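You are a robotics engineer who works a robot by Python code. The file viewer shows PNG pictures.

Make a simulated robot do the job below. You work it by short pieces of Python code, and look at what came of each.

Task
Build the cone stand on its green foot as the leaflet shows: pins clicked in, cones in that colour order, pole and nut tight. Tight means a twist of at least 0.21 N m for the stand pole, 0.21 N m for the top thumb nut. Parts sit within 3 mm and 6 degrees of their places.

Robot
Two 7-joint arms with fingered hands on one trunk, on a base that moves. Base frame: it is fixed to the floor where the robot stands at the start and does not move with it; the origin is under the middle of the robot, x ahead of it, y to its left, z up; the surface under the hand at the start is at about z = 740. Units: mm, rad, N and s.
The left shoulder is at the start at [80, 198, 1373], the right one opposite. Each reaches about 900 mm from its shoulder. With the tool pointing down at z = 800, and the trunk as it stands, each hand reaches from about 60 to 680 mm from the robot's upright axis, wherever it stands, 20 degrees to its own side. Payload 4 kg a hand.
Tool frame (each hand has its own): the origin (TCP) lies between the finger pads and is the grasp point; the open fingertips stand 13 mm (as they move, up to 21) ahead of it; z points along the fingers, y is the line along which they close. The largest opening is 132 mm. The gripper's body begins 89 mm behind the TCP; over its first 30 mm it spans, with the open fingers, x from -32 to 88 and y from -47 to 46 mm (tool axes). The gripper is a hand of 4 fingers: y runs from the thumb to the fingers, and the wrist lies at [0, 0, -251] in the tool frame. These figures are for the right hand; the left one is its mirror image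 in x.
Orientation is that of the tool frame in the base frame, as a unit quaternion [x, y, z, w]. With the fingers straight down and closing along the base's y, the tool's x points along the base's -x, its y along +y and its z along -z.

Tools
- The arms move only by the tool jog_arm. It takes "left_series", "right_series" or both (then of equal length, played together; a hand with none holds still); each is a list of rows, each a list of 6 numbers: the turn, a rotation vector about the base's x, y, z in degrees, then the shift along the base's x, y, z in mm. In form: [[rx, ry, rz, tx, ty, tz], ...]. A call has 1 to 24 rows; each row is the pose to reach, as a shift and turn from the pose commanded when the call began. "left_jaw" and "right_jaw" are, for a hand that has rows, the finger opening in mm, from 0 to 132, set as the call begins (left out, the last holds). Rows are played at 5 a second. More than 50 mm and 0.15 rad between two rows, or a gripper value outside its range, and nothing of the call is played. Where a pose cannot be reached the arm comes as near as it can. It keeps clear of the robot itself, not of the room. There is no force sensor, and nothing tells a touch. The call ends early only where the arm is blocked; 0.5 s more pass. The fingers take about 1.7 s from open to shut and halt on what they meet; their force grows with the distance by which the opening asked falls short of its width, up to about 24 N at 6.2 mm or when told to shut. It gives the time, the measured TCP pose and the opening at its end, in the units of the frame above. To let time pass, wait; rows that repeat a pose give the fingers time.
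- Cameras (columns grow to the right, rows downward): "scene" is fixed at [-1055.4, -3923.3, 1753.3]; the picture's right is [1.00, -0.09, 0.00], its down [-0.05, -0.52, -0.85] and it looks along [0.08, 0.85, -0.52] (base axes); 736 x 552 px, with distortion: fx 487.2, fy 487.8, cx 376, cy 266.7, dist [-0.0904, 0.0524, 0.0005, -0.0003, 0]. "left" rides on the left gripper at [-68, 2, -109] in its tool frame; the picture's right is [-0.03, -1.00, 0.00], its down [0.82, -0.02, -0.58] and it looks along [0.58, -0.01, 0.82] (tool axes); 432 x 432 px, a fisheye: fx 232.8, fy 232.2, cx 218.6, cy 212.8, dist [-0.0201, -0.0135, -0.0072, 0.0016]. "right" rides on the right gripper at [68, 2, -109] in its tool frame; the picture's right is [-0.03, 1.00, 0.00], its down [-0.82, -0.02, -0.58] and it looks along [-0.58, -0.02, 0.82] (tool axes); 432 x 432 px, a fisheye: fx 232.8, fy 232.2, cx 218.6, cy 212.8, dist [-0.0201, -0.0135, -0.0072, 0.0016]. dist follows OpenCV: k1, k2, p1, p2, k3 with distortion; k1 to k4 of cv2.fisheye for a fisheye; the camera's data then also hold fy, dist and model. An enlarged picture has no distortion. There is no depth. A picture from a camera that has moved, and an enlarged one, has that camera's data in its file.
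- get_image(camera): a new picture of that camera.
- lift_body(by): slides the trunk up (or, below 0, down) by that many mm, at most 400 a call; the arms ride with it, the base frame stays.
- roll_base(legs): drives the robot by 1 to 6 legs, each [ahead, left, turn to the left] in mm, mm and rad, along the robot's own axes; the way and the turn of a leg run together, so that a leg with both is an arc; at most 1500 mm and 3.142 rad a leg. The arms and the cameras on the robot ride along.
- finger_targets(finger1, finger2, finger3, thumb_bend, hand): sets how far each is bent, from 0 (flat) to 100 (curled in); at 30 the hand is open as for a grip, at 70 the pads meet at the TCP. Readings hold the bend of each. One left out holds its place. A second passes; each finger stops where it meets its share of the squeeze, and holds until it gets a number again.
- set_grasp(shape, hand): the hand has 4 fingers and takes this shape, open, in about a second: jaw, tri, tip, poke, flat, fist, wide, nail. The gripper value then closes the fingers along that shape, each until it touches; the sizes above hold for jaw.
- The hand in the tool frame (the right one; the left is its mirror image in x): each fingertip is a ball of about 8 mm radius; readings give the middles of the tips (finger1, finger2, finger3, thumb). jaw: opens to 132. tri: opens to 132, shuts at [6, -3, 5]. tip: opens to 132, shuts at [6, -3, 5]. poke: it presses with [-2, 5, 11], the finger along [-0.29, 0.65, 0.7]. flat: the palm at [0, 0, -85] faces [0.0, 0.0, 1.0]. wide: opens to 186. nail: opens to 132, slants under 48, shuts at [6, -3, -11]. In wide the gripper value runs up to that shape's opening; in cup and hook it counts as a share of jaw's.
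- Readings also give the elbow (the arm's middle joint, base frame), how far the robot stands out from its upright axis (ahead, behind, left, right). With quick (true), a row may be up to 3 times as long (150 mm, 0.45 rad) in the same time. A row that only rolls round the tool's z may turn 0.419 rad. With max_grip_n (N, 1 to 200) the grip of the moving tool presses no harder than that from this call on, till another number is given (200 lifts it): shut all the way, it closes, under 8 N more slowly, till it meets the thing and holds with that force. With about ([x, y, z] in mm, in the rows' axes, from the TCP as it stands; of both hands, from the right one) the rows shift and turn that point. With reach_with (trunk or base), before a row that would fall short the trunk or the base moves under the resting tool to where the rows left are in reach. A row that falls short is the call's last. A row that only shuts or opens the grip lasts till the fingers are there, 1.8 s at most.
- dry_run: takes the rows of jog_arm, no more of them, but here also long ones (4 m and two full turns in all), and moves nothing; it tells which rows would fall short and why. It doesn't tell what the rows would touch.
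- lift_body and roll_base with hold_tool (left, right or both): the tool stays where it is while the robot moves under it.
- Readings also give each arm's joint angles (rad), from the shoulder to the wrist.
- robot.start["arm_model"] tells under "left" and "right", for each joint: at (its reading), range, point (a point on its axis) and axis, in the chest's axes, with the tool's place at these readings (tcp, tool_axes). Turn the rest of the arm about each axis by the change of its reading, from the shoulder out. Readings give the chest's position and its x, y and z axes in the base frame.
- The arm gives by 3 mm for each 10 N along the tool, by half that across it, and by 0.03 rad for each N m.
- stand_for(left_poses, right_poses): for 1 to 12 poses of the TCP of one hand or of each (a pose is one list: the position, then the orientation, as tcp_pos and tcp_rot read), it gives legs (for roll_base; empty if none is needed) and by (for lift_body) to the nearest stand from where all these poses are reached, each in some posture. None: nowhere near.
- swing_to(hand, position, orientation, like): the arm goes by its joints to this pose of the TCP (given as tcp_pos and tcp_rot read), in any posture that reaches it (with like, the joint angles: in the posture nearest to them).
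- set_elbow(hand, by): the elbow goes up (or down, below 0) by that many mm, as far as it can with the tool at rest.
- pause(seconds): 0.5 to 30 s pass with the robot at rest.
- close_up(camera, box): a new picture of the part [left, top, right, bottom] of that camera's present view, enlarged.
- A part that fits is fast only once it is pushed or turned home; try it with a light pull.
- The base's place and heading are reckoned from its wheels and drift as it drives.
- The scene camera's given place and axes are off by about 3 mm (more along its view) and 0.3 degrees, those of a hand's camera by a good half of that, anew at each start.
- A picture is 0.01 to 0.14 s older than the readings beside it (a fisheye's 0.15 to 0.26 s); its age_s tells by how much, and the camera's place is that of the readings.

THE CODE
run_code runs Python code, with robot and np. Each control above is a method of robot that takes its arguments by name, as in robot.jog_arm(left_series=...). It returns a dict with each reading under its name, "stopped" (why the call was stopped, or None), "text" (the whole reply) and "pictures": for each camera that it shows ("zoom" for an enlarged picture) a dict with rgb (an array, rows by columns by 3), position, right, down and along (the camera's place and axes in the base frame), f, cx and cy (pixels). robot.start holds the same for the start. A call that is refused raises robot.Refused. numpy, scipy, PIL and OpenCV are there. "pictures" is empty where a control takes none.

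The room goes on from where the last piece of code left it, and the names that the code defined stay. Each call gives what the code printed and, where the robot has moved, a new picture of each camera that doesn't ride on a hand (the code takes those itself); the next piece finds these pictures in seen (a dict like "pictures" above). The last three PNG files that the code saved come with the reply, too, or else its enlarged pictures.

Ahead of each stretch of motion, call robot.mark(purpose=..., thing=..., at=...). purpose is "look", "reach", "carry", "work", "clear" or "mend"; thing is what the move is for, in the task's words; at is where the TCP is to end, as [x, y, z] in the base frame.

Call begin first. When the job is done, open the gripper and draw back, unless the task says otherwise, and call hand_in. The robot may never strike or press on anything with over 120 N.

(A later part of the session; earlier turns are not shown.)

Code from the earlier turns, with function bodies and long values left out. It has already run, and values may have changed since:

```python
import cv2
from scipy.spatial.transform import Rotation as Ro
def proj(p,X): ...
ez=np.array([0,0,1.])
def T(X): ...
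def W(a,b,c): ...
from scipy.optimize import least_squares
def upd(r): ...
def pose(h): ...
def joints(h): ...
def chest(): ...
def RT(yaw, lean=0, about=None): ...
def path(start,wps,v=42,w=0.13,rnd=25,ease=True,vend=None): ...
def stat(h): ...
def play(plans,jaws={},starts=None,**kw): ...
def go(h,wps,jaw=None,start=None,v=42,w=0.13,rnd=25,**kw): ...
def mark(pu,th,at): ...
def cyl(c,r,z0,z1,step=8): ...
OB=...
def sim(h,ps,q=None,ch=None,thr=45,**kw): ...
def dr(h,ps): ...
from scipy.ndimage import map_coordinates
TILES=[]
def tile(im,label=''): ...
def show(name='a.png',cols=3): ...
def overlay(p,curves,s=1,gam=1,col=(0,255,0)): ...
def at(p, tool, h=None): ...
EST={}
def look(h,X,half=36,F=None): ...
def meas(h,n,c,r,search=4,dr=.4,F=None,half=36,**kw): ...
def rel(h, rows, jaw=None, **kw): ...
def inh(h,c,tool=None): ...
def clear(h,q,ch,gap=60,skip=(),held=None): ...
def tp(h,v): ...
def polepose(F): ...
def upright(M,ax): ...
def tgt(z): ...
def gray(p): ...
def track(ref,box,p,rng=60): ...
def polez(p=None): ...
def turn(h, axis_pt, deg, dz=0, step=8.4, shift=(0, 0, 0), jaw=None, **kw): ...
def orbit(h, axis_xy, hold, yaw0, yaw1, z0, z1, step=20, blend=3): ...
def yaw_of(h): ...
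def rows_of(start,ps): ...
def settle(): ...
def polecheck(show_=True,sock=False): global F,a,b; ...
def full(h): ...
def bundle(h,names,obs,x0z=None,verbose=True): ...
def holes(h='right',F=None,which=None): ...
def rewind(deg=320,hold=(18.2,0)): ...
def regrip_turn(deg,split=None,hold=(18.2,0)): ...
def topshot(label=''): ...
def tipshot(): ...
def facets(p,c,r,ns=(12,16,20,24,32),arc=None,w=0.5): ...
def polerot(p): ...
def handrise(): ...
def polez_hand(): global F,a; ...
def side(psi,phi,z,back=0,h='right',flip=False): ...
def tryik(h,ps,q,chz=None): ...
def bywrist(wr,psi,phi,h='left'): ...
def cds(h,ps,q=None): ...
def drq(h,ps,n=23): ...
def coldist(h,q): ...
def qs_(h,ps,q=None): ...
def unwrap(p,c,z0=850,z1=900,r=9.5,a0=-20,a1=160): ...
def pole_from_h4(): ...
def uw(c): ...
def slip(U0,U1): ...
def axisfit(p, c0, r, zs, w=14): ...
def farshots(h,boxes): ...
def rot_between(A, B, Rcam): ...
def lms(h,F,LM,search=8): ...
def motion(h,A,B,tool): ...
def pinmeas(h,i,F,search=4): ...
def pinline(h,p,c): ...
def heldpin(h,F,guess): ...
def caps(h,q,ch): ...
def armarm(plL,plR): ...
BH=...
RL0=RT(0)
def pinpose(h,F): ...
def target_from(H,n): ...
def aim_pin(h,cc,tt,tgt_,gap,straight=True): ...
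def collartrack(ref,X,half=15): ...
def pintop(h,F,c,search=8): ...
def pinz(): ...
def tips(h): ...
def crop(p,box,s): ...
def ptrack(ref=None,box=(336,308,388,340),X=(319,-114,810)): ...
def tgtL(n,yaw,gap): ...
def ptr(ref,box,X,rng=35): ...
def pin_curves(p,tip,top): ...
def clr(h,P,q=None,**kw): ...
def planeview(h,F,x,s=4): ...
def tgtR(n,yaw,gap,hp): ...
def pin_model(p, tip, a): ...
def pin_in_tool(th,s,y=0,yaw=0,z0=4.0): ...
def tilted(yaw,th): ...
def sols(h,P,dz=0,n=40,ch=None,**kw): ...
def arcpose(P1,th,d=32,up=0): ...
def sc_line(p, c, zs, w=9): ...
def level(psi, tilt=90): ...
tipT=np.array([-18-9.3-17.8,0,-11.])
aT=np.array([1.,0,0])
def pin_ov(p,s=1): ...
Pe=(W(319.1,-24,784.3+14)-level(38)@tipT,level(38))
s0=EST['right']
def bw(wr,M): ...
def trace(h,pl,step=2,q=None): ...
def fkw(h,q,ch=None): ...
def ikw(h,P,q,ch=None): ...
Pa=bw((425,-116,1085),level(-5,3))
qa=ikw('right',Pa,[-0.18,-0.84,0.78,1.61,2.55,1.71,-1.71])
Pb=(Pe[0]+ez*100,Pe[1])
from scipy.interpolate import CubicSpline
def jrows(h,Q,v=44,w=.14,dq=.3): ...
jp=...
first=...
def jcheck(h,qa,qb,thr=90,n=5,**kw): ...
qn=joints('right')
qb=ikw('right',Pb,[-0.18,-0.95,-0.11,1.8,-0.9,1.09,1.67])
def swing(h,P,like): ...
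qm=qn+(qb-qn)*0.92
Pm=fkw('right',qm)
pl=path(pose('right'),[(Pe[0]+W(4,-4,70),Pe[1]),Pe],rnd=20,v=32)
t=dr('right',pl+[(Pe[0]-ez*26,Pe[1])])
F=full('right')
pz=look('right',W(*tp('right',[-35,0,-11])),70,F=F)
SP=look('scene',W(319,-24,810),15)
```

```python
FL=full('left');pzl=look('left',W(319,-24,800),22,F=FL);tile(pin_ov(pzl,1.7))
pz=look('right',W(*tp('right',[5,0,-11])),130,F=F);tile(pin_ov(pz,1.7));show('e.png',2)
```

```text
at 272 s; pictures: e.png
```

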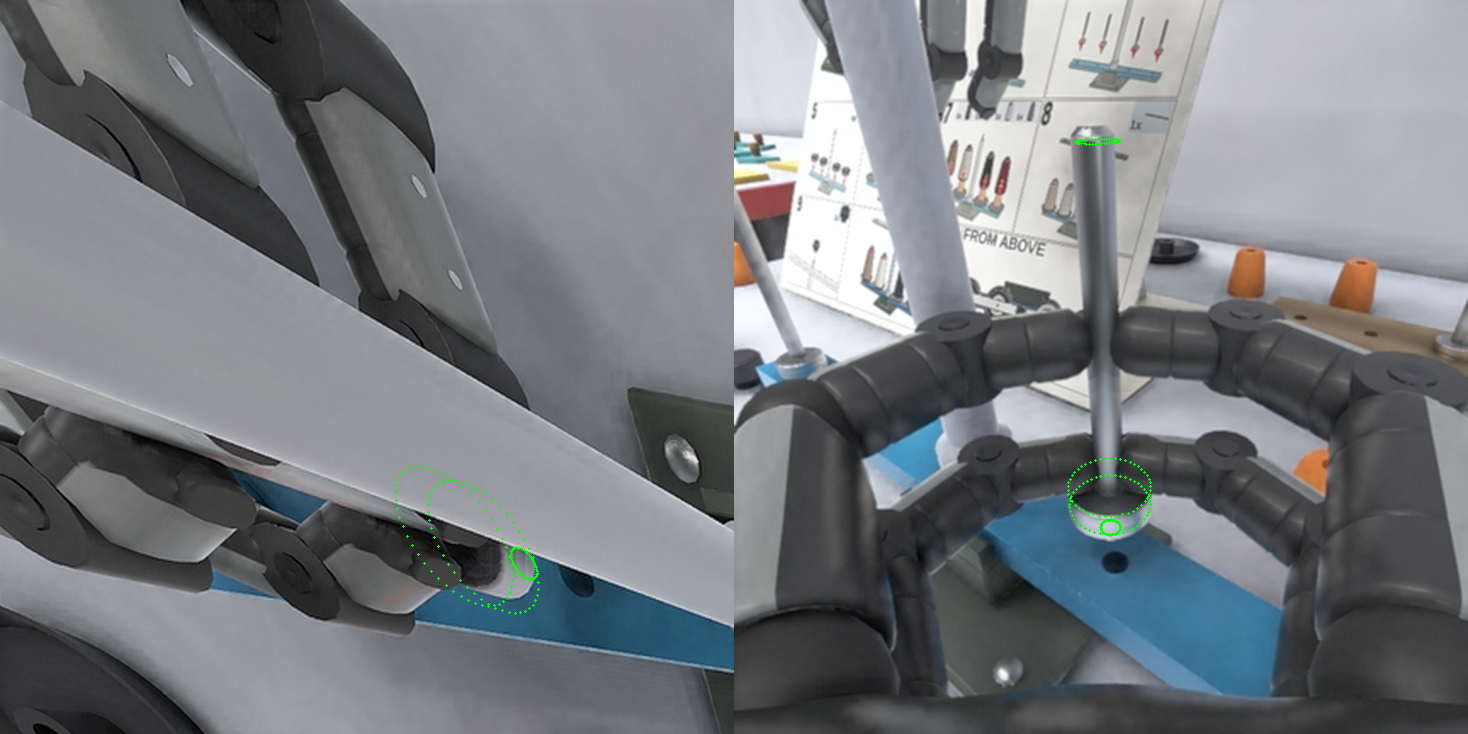

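```python
def edge_pts(p,pts,nrm,w):
    g=cv2.GaussianBlur(p['rgb'].astype(np.float32),(0,0),.9);k=np.arange(-w,w+.01,.25);out=[]
    for e,nn in zip(pts,nrm):
        uv=e+k[:,None]*nn;d=np.linalg.norm(np.stack([np.gradient(map_coordinates(g[...,j],[uv[:,1],uv[:,0]],order=1,mode='nearest')) for j in range(3)]),axis=0)
        out.append(uv[np.argmax(d*np.exp(-(k/w)**2*.5))])
    return np.array(out)
def pin_feats(p,tip,a,what):
    o=np.array(p['position']);v=(o-tip)-((o-tip)@a)*a;L=np.linalg.norm(v);v/=L;n=np.cross(a,v);P=[];Q=[]
    for kind,r,s0_,s1_,*rest in what:
        if kind=='side':
            al=np.arcsin(r/L)
            for sg in (rest[0] if rest else (-1,1)):
                for s in np.linspace(s0_,s1_,8):
                    c=tip+a*s+r*(sg*np.cos(al)*n+np.sin(al)*v);P.append(c);Q.append(c+a*.1)
        else:
            for an in np.radians(np.linspace(s1_[0],s1_[1],14)):
                P.append(tip+a*s0_+r*(np.cos(an)*v+np.sin(an)*n));Q.append(tip+a*s0_+r*(np.cos(an+.01)*v+np.sin(an+.01)*n))
    U=proj(p,np.array(P));t=proj(p,np.array(Q))-U;t/=np.linalg.norm(t,axis=1)[:,None];return U,np.c_[-t[:,1],t[:,0]]
def fit_pin(views,tip,a,ws=(7,3)):
    u=np.cross(a,[.3,.9,.1]);u/=np.linalg.norm(u);v=np.cross(a,u);x=np.zeros(5)
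    def ps(x): b=a+u*x[3]/100+v*x[4]/100;return tip+x[:3],b/np.linalg.norm(b)
    for w in ws:
        E=[edge_pts(p,*pin_feats(p,*ps(x),wh),w) for p,wh in views]
        def res(x):
            o=[]
            for (p,wh),e in zip(views,E): U,N=pin_feats(p,*ps(x),wh);o.append(((U-e)*N).sum(1))
            return np.concatenate(o)
        s_=least_squares(res,x,loss='soft_l1',f_scale=.4);x=s_.x
    print('fit rms',np.median(np.abs(s_.fun)),'sd',np.sqrt(np.diag(np.linalg.inv(s_.jac.T@s_.jac)))*.4)
    for (p,wh),e in zip(views,E): tile(overlay(p,[pin_feats(p,*ps(x),wh)[0]],s=1.3,gam=.7))
    return ps(x)
def pin_model(p,tip,a):
    u=np.cross(a,[0.3,0.5,0.81]);u/=np.linalg.norm(u);v=np.cross(a,u);an=np.linspace(0,2*np.pi,48)
    return [proj(p,np.array([tip+a*s+r*(u*np.cos(k)+v*np.sin(k)) for k in an])) for s,r in ((0,3),(10.3,11.8),(18.1,11.8),(103.8,4))]
def fit_held(F):
    p0,M=EST['right'];tip=p0+M@tipT;a=M@aT
    va=look('right',tip+a*14,30,F=F);vb=look('right',tip+a*88,55,F=F)
    return fit_pin([(va,[('arc',11.6,10.3,(-75,-12)),('arc',11.6,10.3,(12,75)),('side',11.8,11,14.5)]),(vb,[('side',4,70,101),('arc',2,105.8,(-50,50))])],tip,a,ws=(12,5,3))
tipT=np.array([-45.3,0,-12.2]);tip,a=fit_held(F);M=EST['right'][1]
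print(M.T@(tip-EST['right'][0]),M.T@a,T(tip),np.degrees(T(a)))
h2=meas('right','h2',BH['h2'],4.5,F=F,search=5,half=22);c1=meas('right','pole',(318.7,41,784.3),14,F=F,search=3,half=40,arc=(180,270));TILES.pop()
tile(overlay(pzl,pin_model(pzl,tip,a)+[proj(pzl,np.array([W(h2[0]+4.5*np.cos(k),h2[1]+4.5*np.sin(k),784.3) for k in np.linspace(0,6.28,40)]))],s=1.3,gam=.7));show('e.png',2)
```

```text
fit rms 0.31217459395080066 sd [0.06 0.07 0.03 0.18 0.51]
[-45.2    0.54 -13.33] [ 1.   -0.02  0.03] [316.67 -26.08 799.97] [ 0.66  1.6  57.27]
h2 318.21 -25.60 z784.3 r4.49
pole 322.26 38.35 z784.3 r13.80
at 272 s; pictures: e.png
```

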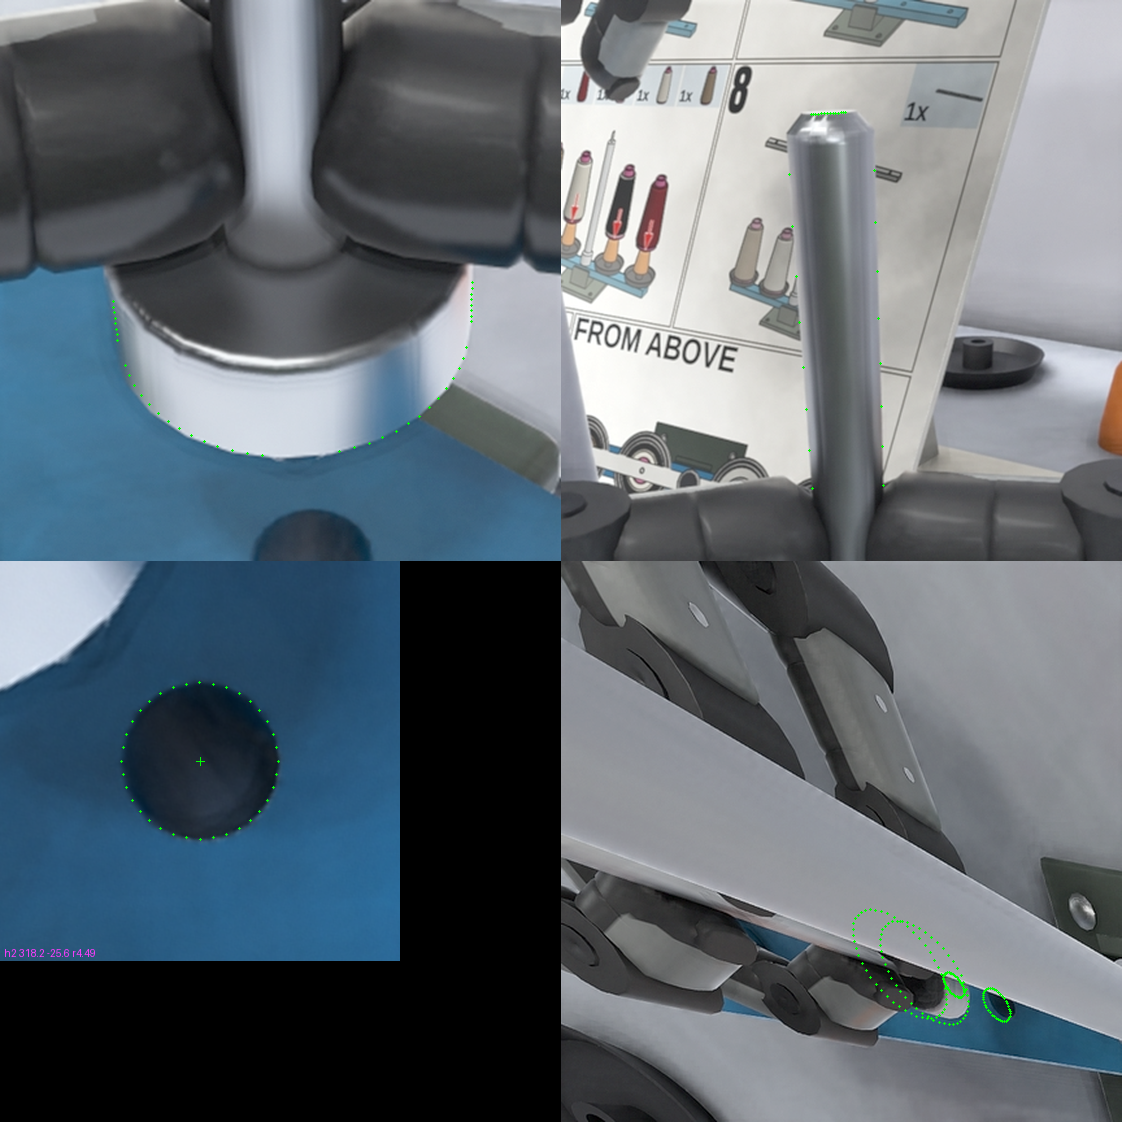

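```python
tipT=M.T@(tip-EST['right'][0]);aT=M.T@a
def aim_held(tgt,gap,sq=True):
    p0,M=EST['right'];M2=upright(M,-aT) if sq else M
    return W(tgt[0],tgt[1],784.3+gap)-M2@tipT,M2
P=aim_held(h2+[.4,.2,0],4.5)
go('right',[P],start=EST['right'],v=6)
def check2():
    global F,FL,tipT,aT,h2
    F=full('right');tip,a=fit_held(F);TILES.clear();M=EST['right'][1];tipT=M.T@(tip-EST['right'][0]);aT=M.T@a
    h2=meas('right','h2',BH['h2']+[-.5,-1,0],4.5,F=F,search=3,dr=0,half=22,arc=(218-85,218+85))
    print('in hand',tipT,'tip-hole',T(tip)-h2,'lean',np.degrees(T(a))[:2])
    FL=full('left');pzl=look('left',W(319,-24,795),14,F=FL)
    tile(overlay(pzl,pin_model(pzl,tip,a)+[proj(pzl,np.array([W(h2[0]+4.5*np.cos(k),h2[1]+4.5*np.sin(k),784.3) for k in np.linspace(0,6.28,40)]))],s=1.5,gam=.7))
    tile(look('right',W(319,-24,795),35,F=F));show('e.png',3);return T(tip)
tipw=check2()
```

```text
right T [329.19 -16.42 833.5 ] yaw -116.81 z [45.03 35.39  1.62] gap 4.2 q [-0.2  -0.61 -0.13  1.2  -0.91  1.42  1.39] chest [ 133.06   41.96 1402.  ] t 273.5 None
fit rms 0.34034623877179526 sd [0.06 0.07 0.02 0.19 0.52]
h2 318.19 -24.67 z784.3 r4.50
in hand [-45.19   0.59 -13.66] tip-hole [ 1.16 -0.05  4.12] lean [0.61 0.86]
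at 274 s; pictures: scene, e.png
```

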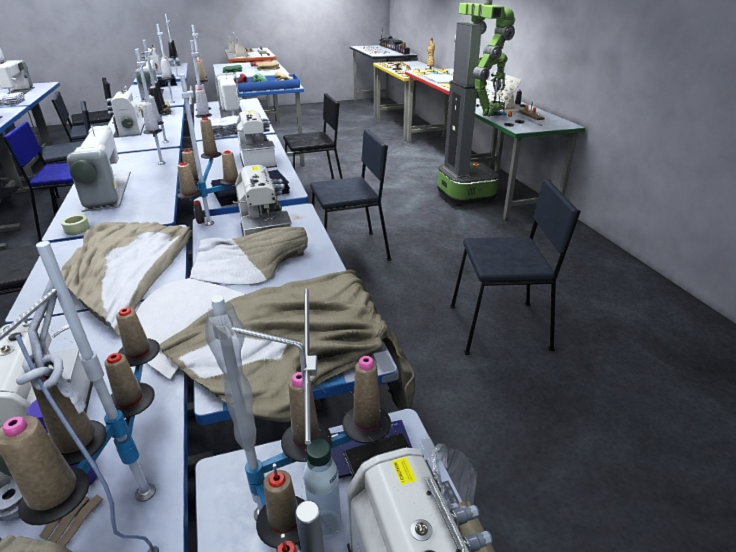

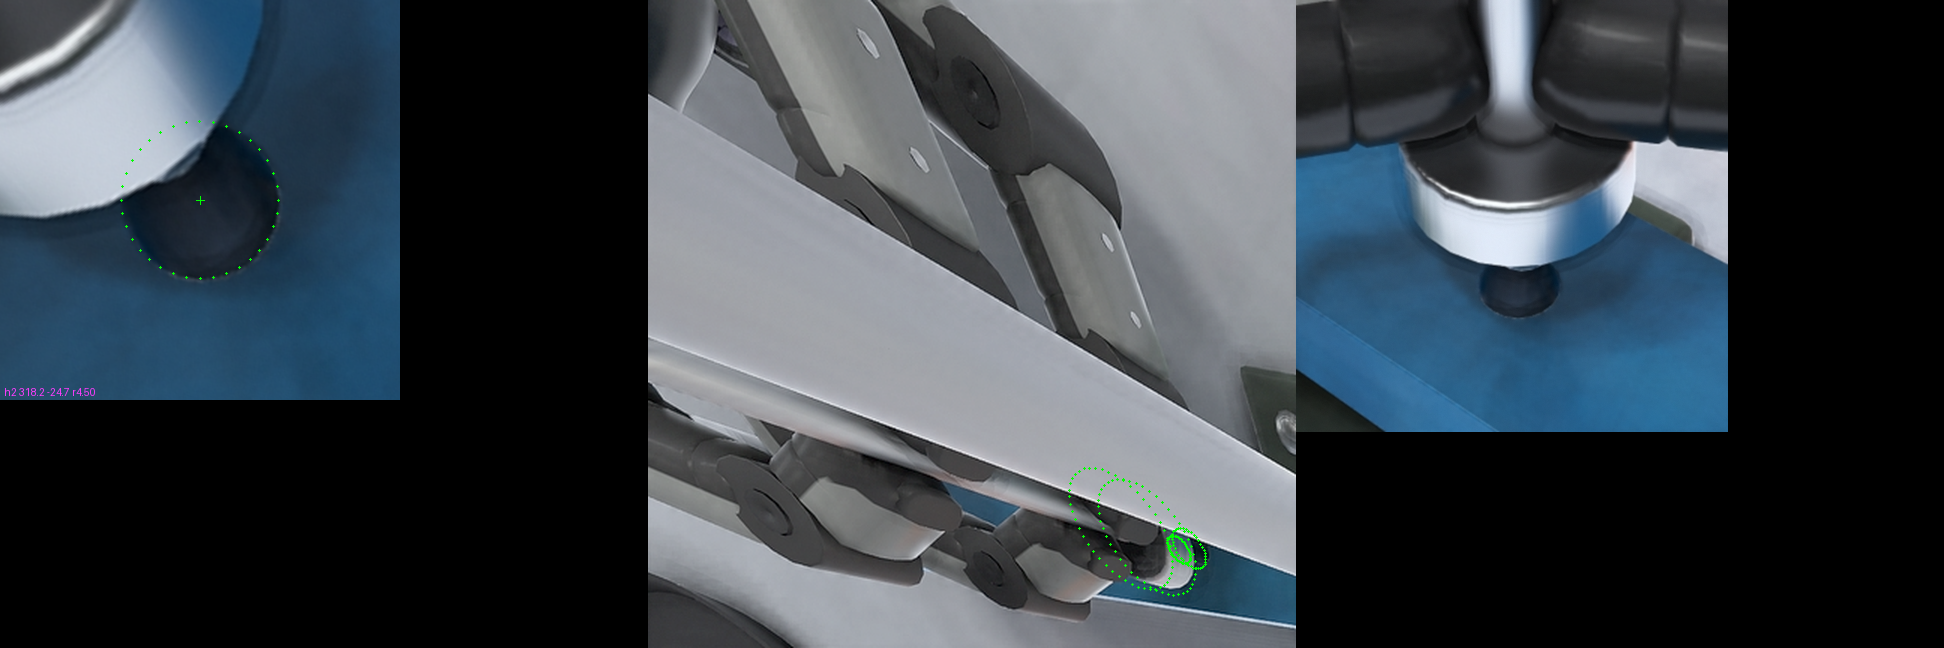

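```python
rel('right',[[-.6,0.1,-2],[-.6,.1,-5],[-.6,.1,-8]]);tips('right')
F=full('right');tip,a=fit_held(F);TILES.clear();M=EST['right'][1];print(M.T@(tip-EST['right'][0]),T(tip),np.degrees(T(a)))
FL=full('left');pzl=look('left',W(319,-24,795),14,F=FL);tile(overlay(pzl,pin_model(pzl,tip,a),s=1.5,gam=.7));tile(look('right',W(319,-24,795),35,F=F));show('e.png',3)
```

```text
right T [328.89 -18.2  827.7 ] yaw -115.17 z [44.99 35.45  1.65] gap 4.2 q [-0.19 -0.58 -0.14  1.15 -0.92  1.45  1.36] chest [ 132.82   42.22 1402.  ] t 274.9 None
right tips [[17.8, 7.9, -11.8], [-17.7, 9.3, -12.3], [-19.3, -9.0, -10.4], [18.3, -9.6, -12.0]]
fit rms 0.3893013373122973 sd [0.07 0.08 0.02 0.2  0.54]
[-44.71   0.32 -14.29] [318.56 -25.89 781.49] [ 1.73  1.29 57.26]
at 275 s; pictures: scene, e.png
```

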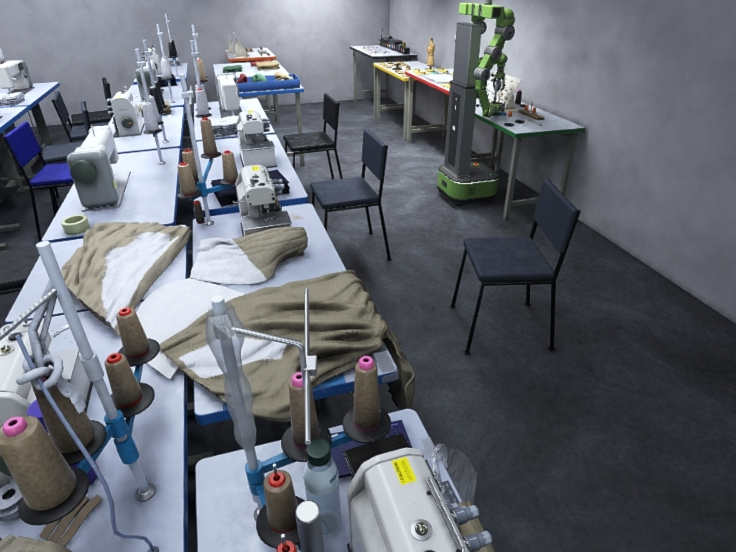

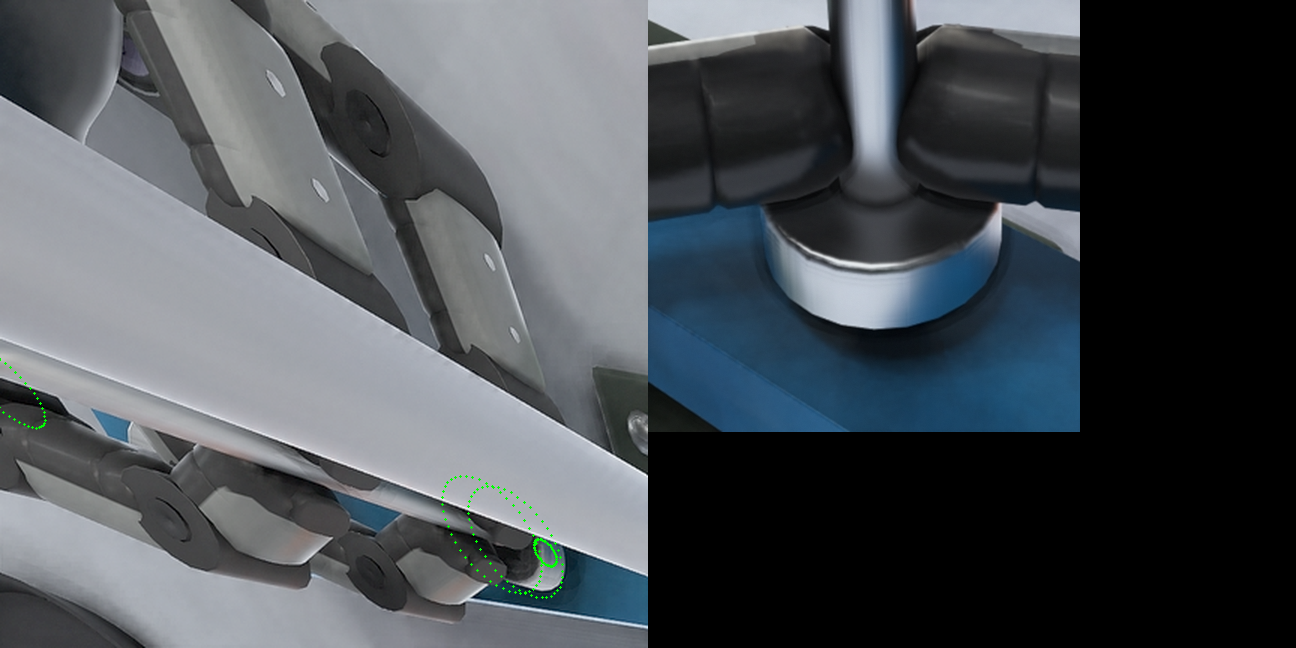

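```python
mark('work','pin',EST['right'][0]-ez*8)
rel('right',[[-.6,-.3,-2.5],[-.8,-.4,-5],[-.8,-.4,-8],[-.8,-.4,-11]]);tips('right')
def held_now():
    global F,FL
    F=full('right');tip,a=fit_held(F);TILES.clear();M=EST['right'][1];print('TCP',T(EST['right'][0]),M.T@(tip-EST['right'][0]),T(tip),np.degrees(T(a)))
    FL=full('left');pzl=look('left',W(319,-24,795),14,F=FL);tile(overlay(pzl,pin_model(pzl,tip,a),s=1.5,gam=.7));tile(look('right',W(319,-24,795),35,F=F));show('e.png',3);return pzl
pzl=held_now()
```

```text
right T [328.55 -16.99 817.  ] yaw -115.25 z [45.08 35.34  1.65] gap 4.1 q [-0.2  -0.54 -0.16  1.08 -0.92  1.49  1.33] chest [ 132.47   42.5  1402.  ] t 276.6 None
right tips [[17.8, 7.9, -11.8], [-18.2, 8.3, -12.6], [-19.3, -9.0, -10.4], [18.3, -9.6, -12.0]]
fit rms 0.42787946979331737 sd [0.06 0.08 0.02 0.21 0.56]
TCP [328.89 -17.4  816.99] [-44.21   0.01 -13.59] [318.89 -24.52 772.4 ] [ 1.01  0.49 57.28]
at 277 s; pictures: scene, e.png
```

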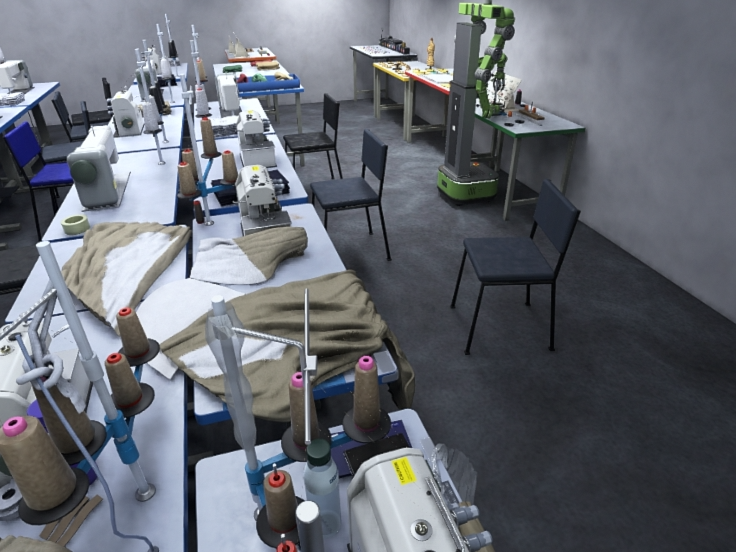

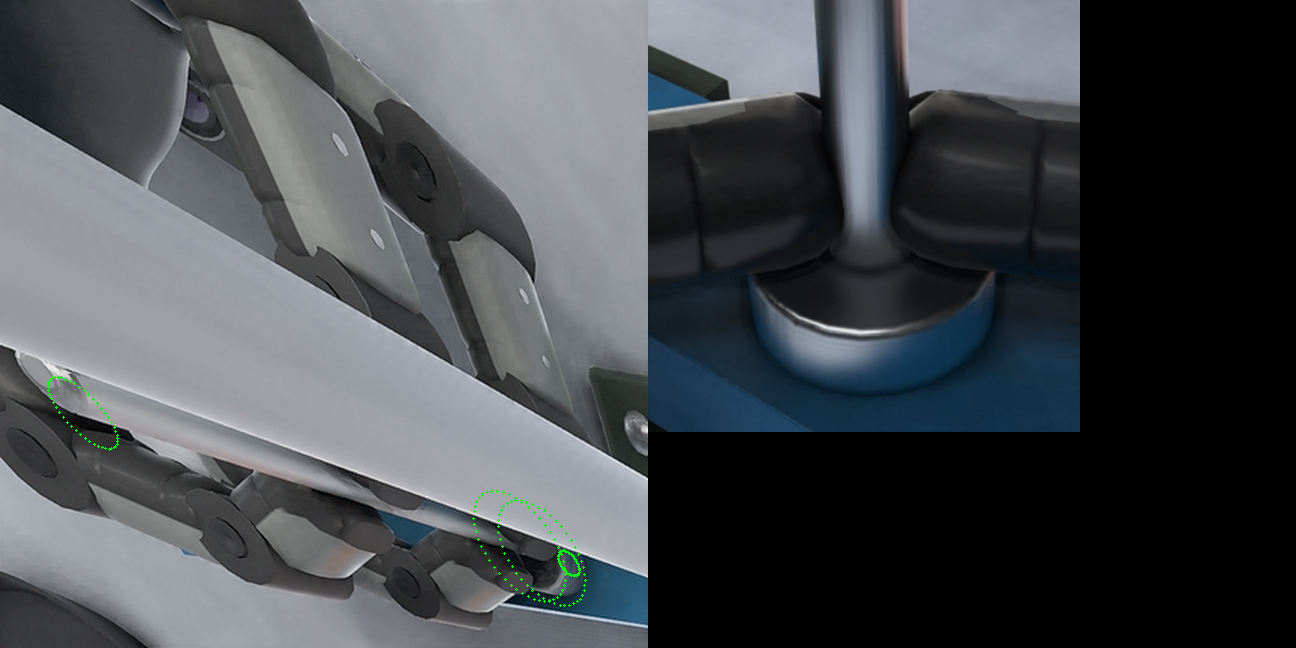

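```python
pA=look('left',W(319,-24,795),14,F=FL)
rel('right',[[0,0,-1.3],[0,0,-2.5]])
pB=look('left',W(319,-24,795),14,F=full('left'));print('left cam, pin top moved px',track(pA,(8,225,70,275),pB,7))
rel('right',[[0,0,4]],jaw=0,max_grip_n=3.5)
rel('right',[[0,0,2.5],[0,0,5]]);tips('right')
pzl=held_now();print(track(pA,(8,225,70,275),pzl,7))
```

```text
right T [328.47 -16.87 816.5 ] yaw -117.20 z [45.1  35.31  1.72] gap 4.2 q [-0.19 -0.53 -0.16  1.07 -0.93  1.5   1.33] chest [ 131.98   42.61 1402.1 ] t 277.8 None
left cam, pin top moved px (array([2.04, 0.94]), np.float32(0.95568323))
right T [327.97 -17.27 817.  ] yaw -115.36 z [45.21 35.17  1.65] gap 4.4 q [-0.2  -0.54 -0.16  1.09 -0.93  1.49  1.33] chest [ 134.46   41.33 1401.8 ] t 279.0 None
right T [328.26 -18.26 818.8 ] yaw -112.55 z [45.04 35.4   1.47] gap 5.5 q [-0.19 -0.56 -0.15  1.1  -0.93  1.48  1.34] chest [ 134.01   40.72 1401.4 ] t 279.7 None
right tips [[17.5, 8.6, -11.6], [-17.8, 10.1, -10.6], [-18.1, -10.1, -11.3], [18.3, -10.8, -10.3]]
fit rms 0.2689437587137291 sd [0.05 0.06 0.03 0.17 0.49]
TCP [327.96 -16.85 820.37] [-46.24   0.66 -12.59] [319.17 -23.81 773.78] [ 0.36  0.49 57.29]
(array([ 0.94, -6.02]), np.float32(0.9684053))
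at 280 s; pictures: scene, e.png
```

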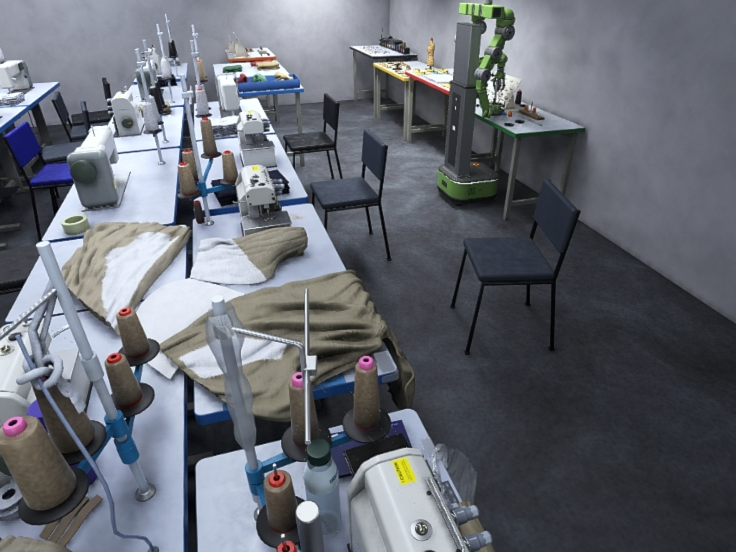

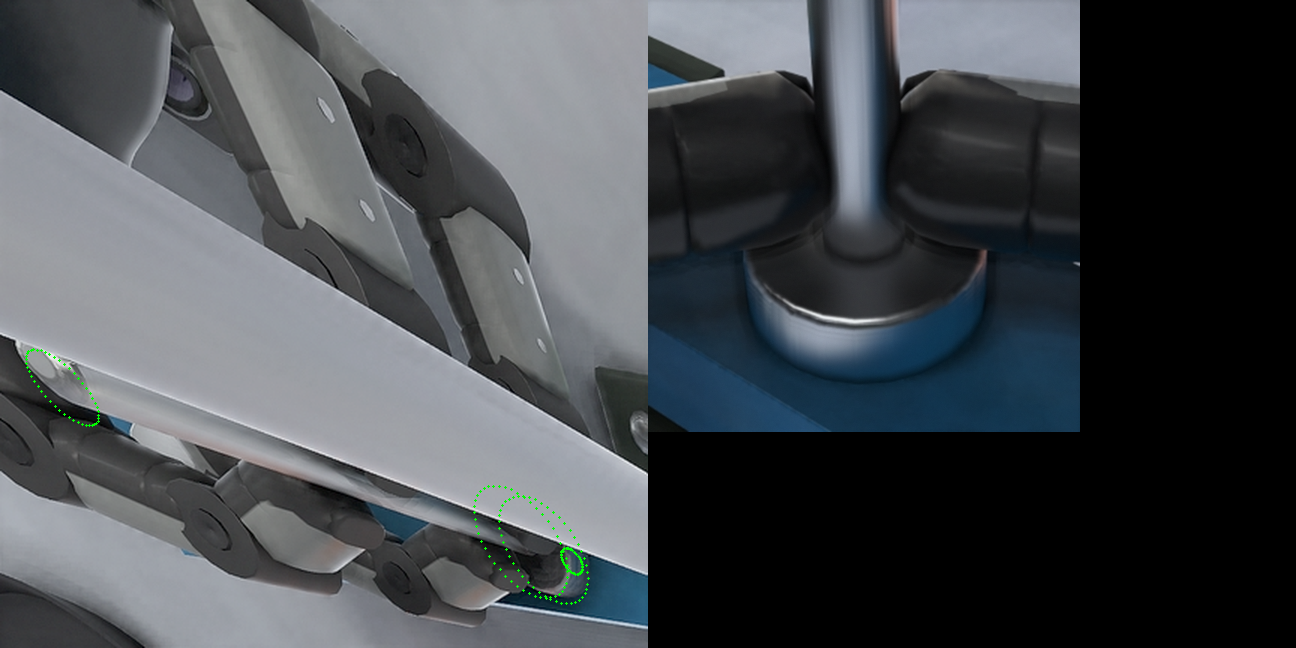

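```python
OB['pin1s']=cyl((318.5,-114.5),4,784,880);OB['pin2s']=cyl((319.1,-24),4,784,880);OB['pin5s']=cyl((318.9,196.7),4,784,880)
D={'d1':(385.5,-259),'d2':(252,-317),'d3':(735,220),'d4':(720,455)}
for dz in (0,28):
  for n in ('d1','d2'):
    for z in (753,900):
        P=(W(*D[n],z),RT(-90));o=[o for o in sols('right',P,dz,50,gap=85) if o[1][5]>0 and o[1][4]>0]
        o=sorted([k for k in o if k[0]>.12],key=lambda k:-k[2]);print(dz,n,z,[(k[1].tolist(),k[2]) for k in o[:1]+o[-1:]])
```

```text
0 d1 753 [([0.53, -0.57, 0.33, 1.65, 2.63, 1.69, -1.05], 60), ([0.53, -0.74, 0.67, 1.41, 2.66, 1.61, -1.01], 42)]
0 d1 900 [([0.53, -0.41, 0.02, 2.32, 2.16, 2.5, -1.51], 57), ([0.53, -0.71, 0.53, 2.03, 2.27, 2.35, -1.4], 46)]
0 d2 753 [([1.33, -0.8, 0.56, 1.56, 2.67, 1.59, -1.8], 107), ([1.33, -1.0, 0.96, 1.26, 2.72, 1.45, -1.75], 103)]
0 d2 900 [([1.33, -0.68, 0.28, 2.25, 2.27, 2.34, -2.2], 104), ([1.33, -0.8, 0.47, 2.14, 2.31, 2.28, -2.16], 103)]
28 d1 753 [([0.53, -0.41, 0.07, 1.69, 2.66, 1.62, -1.01], 65), ([0.53, -0.75, 0.77, 1.21, 2.72, 1.46, -0.95], 40)]
28 d1 900 [([0.53, -0.62, 0.36, 2.05, 2.34, 2.24, -1.33], 50), ([0.53, -0.84, 0.73, 1.81, 2.42, 2.11, -1.25], 31)]
28 d2 753 [([1.33, -0.63, 0.3, 1.62, 2.69, 1.54, -1.78], 109), ([1.33, -0.86, 0.77, 1.29, 2.74, 1.42, -1.73], 106)]
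28 d2 900 [([1.33, -0.72, 0.32, 2.14, 2.38, 2.17, -2.09], 103), ([1.33, -0.92, 0.65, 1.94, 2.45, 2.06, -2.02], 103)]
at 280 s; pictures: none, as the robot has not moved
```

```python
F=full('right');s0=EST['right'];zt=s0[1][:,2].copy();zt[2]=0
pl=path(s0,[(s0[0]-zt*32+ez*10,None),(s0[0]-zt*50+ez*135,None)],rnd=14,v=40)
sim('right',pl,gap=24);trace('right',pl,10);t=dr('right',pl)
mark('clear','pin',pl[-1][0])
rel('right',[[0,0,0]],jaw=24,max_grip_n=200);tips('right')
play({'right':pl},starts={'right':s0})
SP=look('scene',W(319,-24,820),15);tile(SP);F=full('right');tile(F);show('e.png',2)
g2=W(598.8,-88,842.5)-RL0@np.array([-18,0,5]);sL=pose('left')
plL=path(sL,[(W(440,90,912),RL0),(W(455,-5,910),None),(g2+W(-15,0,48),None),(g2+ez*24,None)],rnd=22,v=46)
sim('left',plL+[(g2,RL0)],gap=22);armarm(plL,[pose('right')]);dr('left',plL+[(g2,RL0)]);
```

```text
right 6 rows; ik err 0.1 q [-0.36 -1.07 -0.05  1.75 -0.69  1.17  1.48] {'pole': (30, 'fing', 0), 'bar': (12, 'fing', 0), 'pin1s': (9, 'fing', 0), 'pin2s': (6, 'fing', 0)}
0 [315. -27. 826.] [-0.26 -0.59 -0.15  1.14 -0.86  1.47  1.32] 0 106 [  37. -204. 1115.]
5 [289. -48. 955.] [-0.36 -1.07 -0.05  1.75 -0.69  1.17  1.48] 0 119 [ -52. -257. 1215.]
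every row is in reach
right T [327.17 -17.19 820.9 ] yaw -115.54 z [44.92 35.53  1.76] gap 23.1 q [-0.19 -0.56 -0.15  1.11 -0.93  1.48  1.34] chest [ 132.11   41.36 1401.9 ] t 281.6 None
right tips [[18.0, 19.0, -11.8], [-17.2, 20.2, -11.6], [-18.2, -20.5, -10.3], [17.9, -20.1, -11.9]]
right T [288.01 -49.49 955.8 ] yaw -118.93 z [44.98 35.45  1.8 ] gap 23.2 q [-0.38 -1.07 -0.04  1.74 -0.67  1.17  1.46] chest [ 131.8    40.91 1401.9 ] t 283.3 None
left 11 rows; ik err 0.0 q [-0.68  0.43  0.44  0.57  0.54 -1.75 -0.36] {'leaflet': (39, 'fing', 2), 'pole': (28, 'cam', 2), 'pin2': (6, 'fing', 10)}
arm-arm (81, 3)
every row is in reach
at 284 s; pictures: scene, e.png
```

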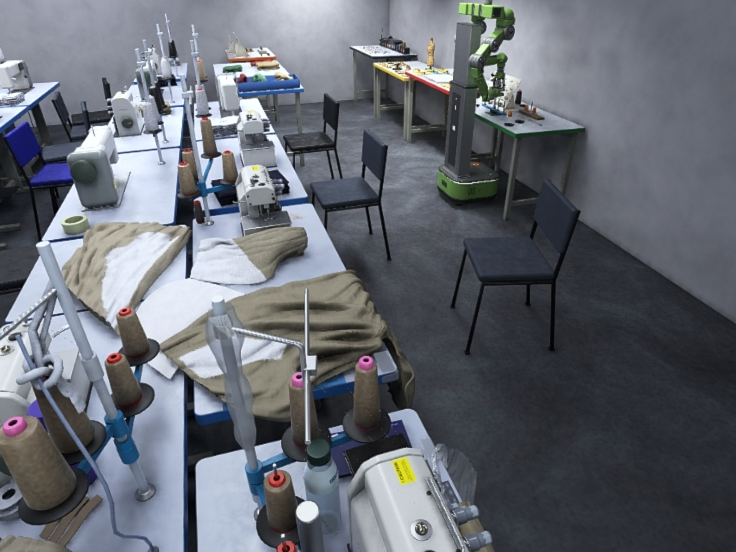

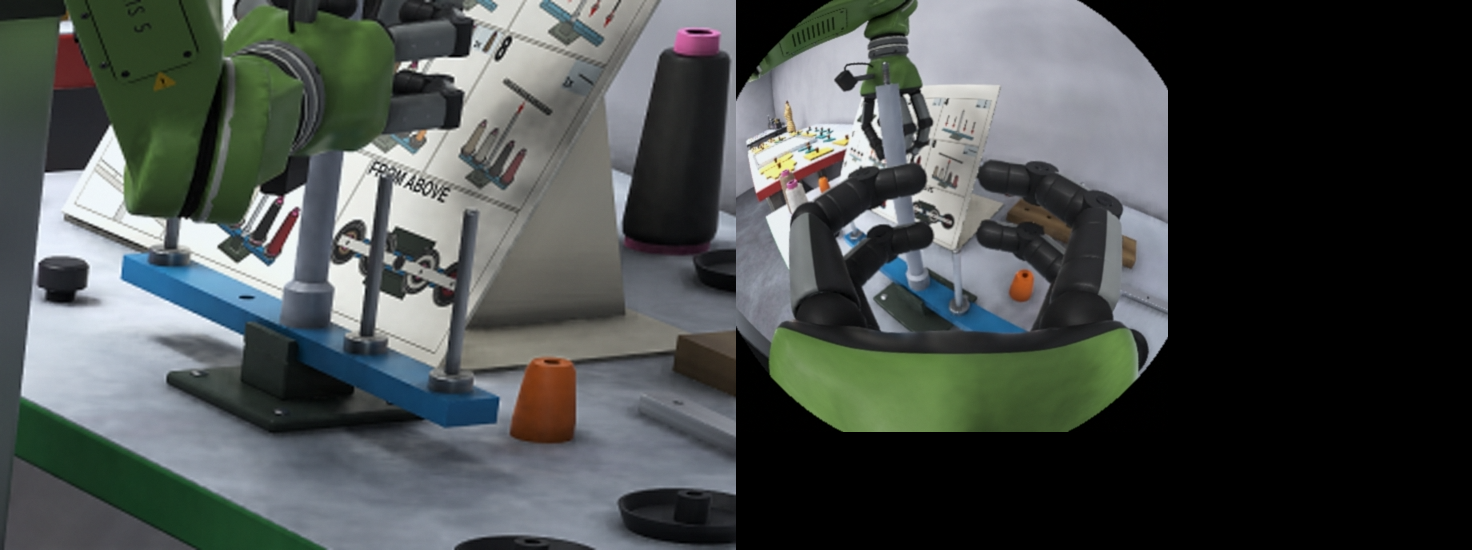

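```python
g2=W(598.8,-87.5,778.5)-RL0@np.array([-18,0,5])
plL=path(sL,[(W(440,90,912),RL0),(W(455,-5,910),None),(g2+W(-12,0,112),None),(g2+ez*88,None)],rnd=22,v=46)
pf=plL+[(g2+ez*40,RL0),(g2,RL0)];sim('left',pf,gap=22);t=dr('left',pf)
mark('reach','pin',g2)
play({'left':plL},starts={'left':sL})
FL=full('left');c=meas('left','pin1col',(599,-88,767.3),11.75,F=FL,search=4,half=24,dr=.2);t=pintop('left',FL,(c[0],c[1],853),4);show('e.png')
```

```text
left 12 rows; ik err 0.2 q [-0.68  0.68  0.11  0.41  0.41 -1.42 -0.49] {'leaflet': (39, 'fing', 2), 'pole': (28, 'cam', 2), 'pin2': (5, 'fing', 11)}
every row is in reach
left T [619.67 -86.99 868.1 ] yaw -0.33 z [  0.07  -0.35 -57.3 ] gap 21.9 q [-0.68  0.37  0.56  0.59  0.58 -1.83 -0.33] chest [ 134.07   40.09 1402.7 ] t 286.8 None
pin1col 597.95 -87.36 z767.3 r11.75
top 597.90 -87.01 z853.0 r4.00
at 287 s; pictures: scene, e.png
```

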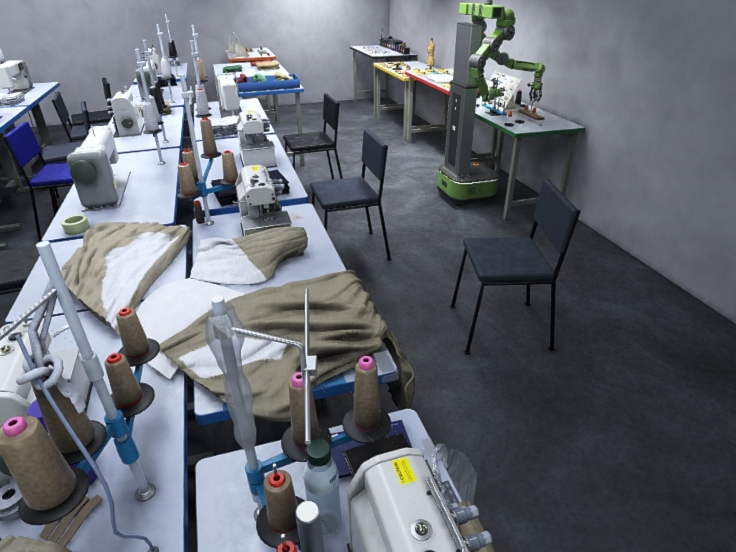

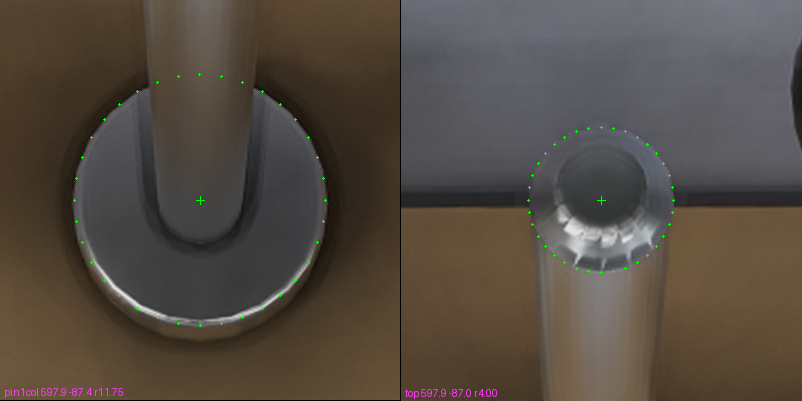

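```python
g2=W(c[0],c[1],779)-RL0@np.array([-18,0,5])
go('left',[(g2,RL0)],start=EST['left'],v=26)
FL=full('left');c=meas('left','pin1col',(599,-88,767.3),11.75,F=FL,search=4,half=36,dr=.2);print(inh('left',c),T(EST['left'][0]));tips('left')
def fit_low(h,F,tip,a):
    va=look(h,tip+a*16,34,F=F);vb=look(h,tip+a*80,62,F=F)
    return fit_pin([(va,[('arc',11.6,10.3,(-60,60)),('arc',11.5,18.1,(-55,55))]),(vb,[('side',4,62,101),('arc',4,103.8,(110,250))])],tip,a,ws=(10,5,3))
tip,a=fit_low('left',FL,W(c[0],c[1],749.2),ez.copy());M=EST['left'][1];print(T(tip),np.degrees(T(a)),M.T@(tip-EST['left'][0]));show('e.png')
```

```text
left T [616.12 -89.06 785.1 ] yaw 0.25 z [  0.1   -0.13 -57.3 ] gap 21.9 q [-0.68  0.6   0.2   0.42  0.42 -1.45 -0.47] chest [ 134.22   39.85 1402.7 ] t 288.8 None
pin1col 598.23 -87.36 z767.3 r11.79
[-16.89  -0.5   17.92] [615.05 -87.7  785.29]
left tips [[-18.3, 19.0, 6.6], [18.5, 18.8, 5.2], [17.4, -19.2, 5.5], [-18.1, -18.7, 4.7]]
fit rms 0.777123748416952 sd [0.03 0.03 0.15 0.16 0.11]
[598.17 -87.75 748.91] [ 0.55  0.46 57.29] [-17.02  -0.19  36.31]
at 289 s; pictures: scene, e.png
```

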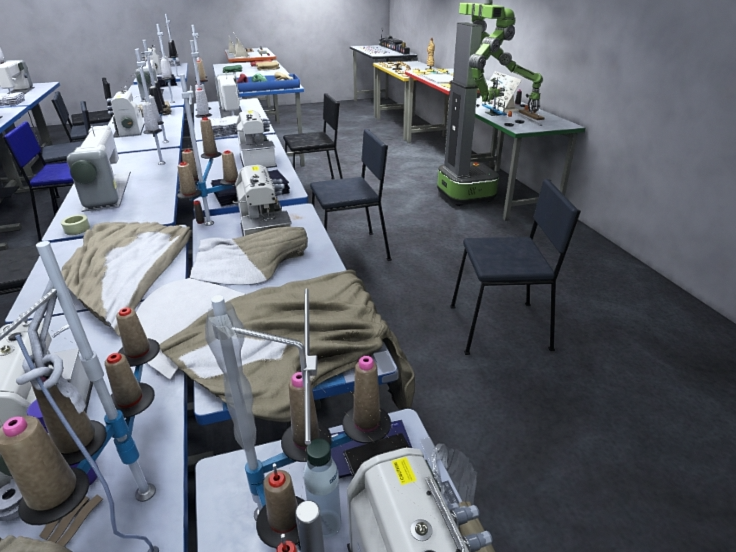

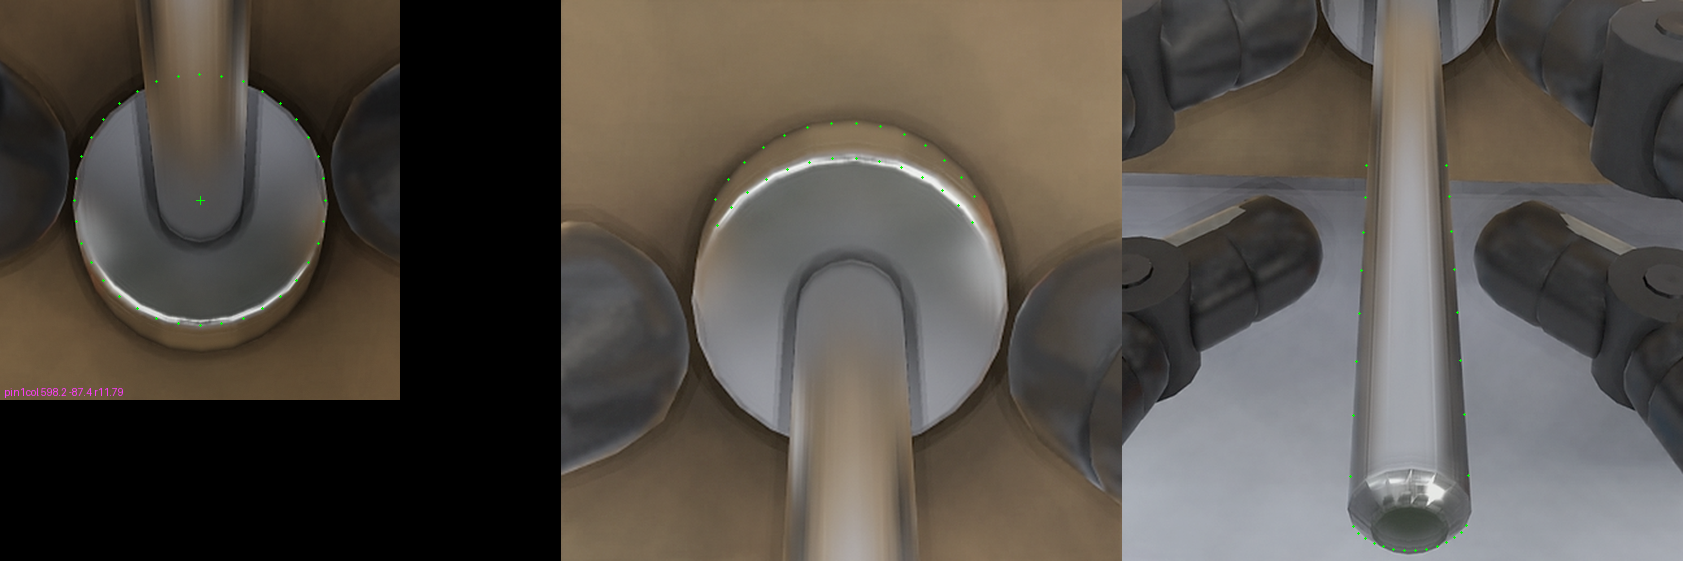

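```python
rel('left',[[0.9,0.3,-3]])
rel('left',[[0,0,0]],jaw=0,max_grip_n=16);tips('left')
FL=full('left');tips('left');tip,a=fit_low('left',FL,tip,a);M=EST['left'][1];tipL=M.T@(tip-EST['left'][0]);aL=M.T@a;print(T(tip),np.degrees(T(a)),tipL,aL);show('e.png')
def tgtLow(n,yaw,gap):
    M=upright(RT(yaw),-aL);return W(BH[n][0],BH[n][1],784.3+gap)-M@tipL,M
eL=tgtLow('h4',45,27);s0=EST['left'];print(T(eL[0]))
wps=[(s0[0]+W(0,0,40),None),(W(560,-60,860),RL0),(W(452,-8,868),RT(8)),(W(430,138,868),RT(25)),(eL[0]+W(22,22,12),RT(38)),eL]
pl=[(s0[0]+ez*5,s0[1]),(s0[0]+ez*15,s0[1])]+path((s0[0]+ez*15,s0[1]),wps,rnd=24,v=32)
q=sim('left',pl,gap=4,held=((6,-12,-75),(30,12,34)),skip=('pin2',));cds('left',pl);armarm(pl,[pose('right')]);sim('left',[(eL[0]-ez*39,eL[1])],q=q,gap=22);dr('left',pl+[(eL[0]-ez*45,eL[1])]);
```

```text
left T [617.3  -87.07 782.6 ] yaw 0.25 z [  0.2   -0.25 -57.3 ] gap 21.9 q [-0.68  0.62  0.18  0.41  0.41 -1.43 -0.48] chest [ 134.13   39.87 1402.6 ] t 289.7 None
left T [617.35 -87.28 782.9 ] yaw 0.25 z [  0.2   -0.25 -57.3 ] gap 2.0 q [-0.68  0.62  0.18  0.41  0.41 -1.43 -0.48] chest [ 134.13   39.87 1402.6 ] t 291.0 None
left tips [[-18.2, 10.5, 5.5], [18.2, 6.7, 6.8], [19.2, -5.9, 6.0], [-17.9, -9.9, 5.9]]
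left tips [[-17.7, 10.4, 5.0], [17.9, 5.7, 3.8], [18.1, -4.8, 4.2], [-18.3, -7.5, 4.9]]
fit rms 0.48580708668881806 sd [0.03 0.03 0.14 0.16 0.1 ]
[599.27 -87.19 749.33] [-0.    0.06 57.3 ] [-17.36   1.04  33.05] [ 0.  0. -1.]
[329.94 118.98 844.4 ]
left 19 rows; ik err 0.3 q [-0.79 -1.14  1.04  1.57  0.55 -1.77  0.56] {'leaflet': (20, 'fing', 11), 'pole': (18, 'body', 18), 'bar': (26, 'held', 18), 'pin5s': (17, 'fing', 17)}
column 127 14
arm-arm (58, 9)
left 1 rows; ik err 0.0 q [-0.8  -1.05  0.95  1.48  0.5  -1.65  0.51] {'pole': (9, 'wrist', 0), 'bar': (6, 'fing', 0), 'pin5s': (19, 'fing', 0)}
every row is in reach
at 292 s; pictures: scene, e.png
```

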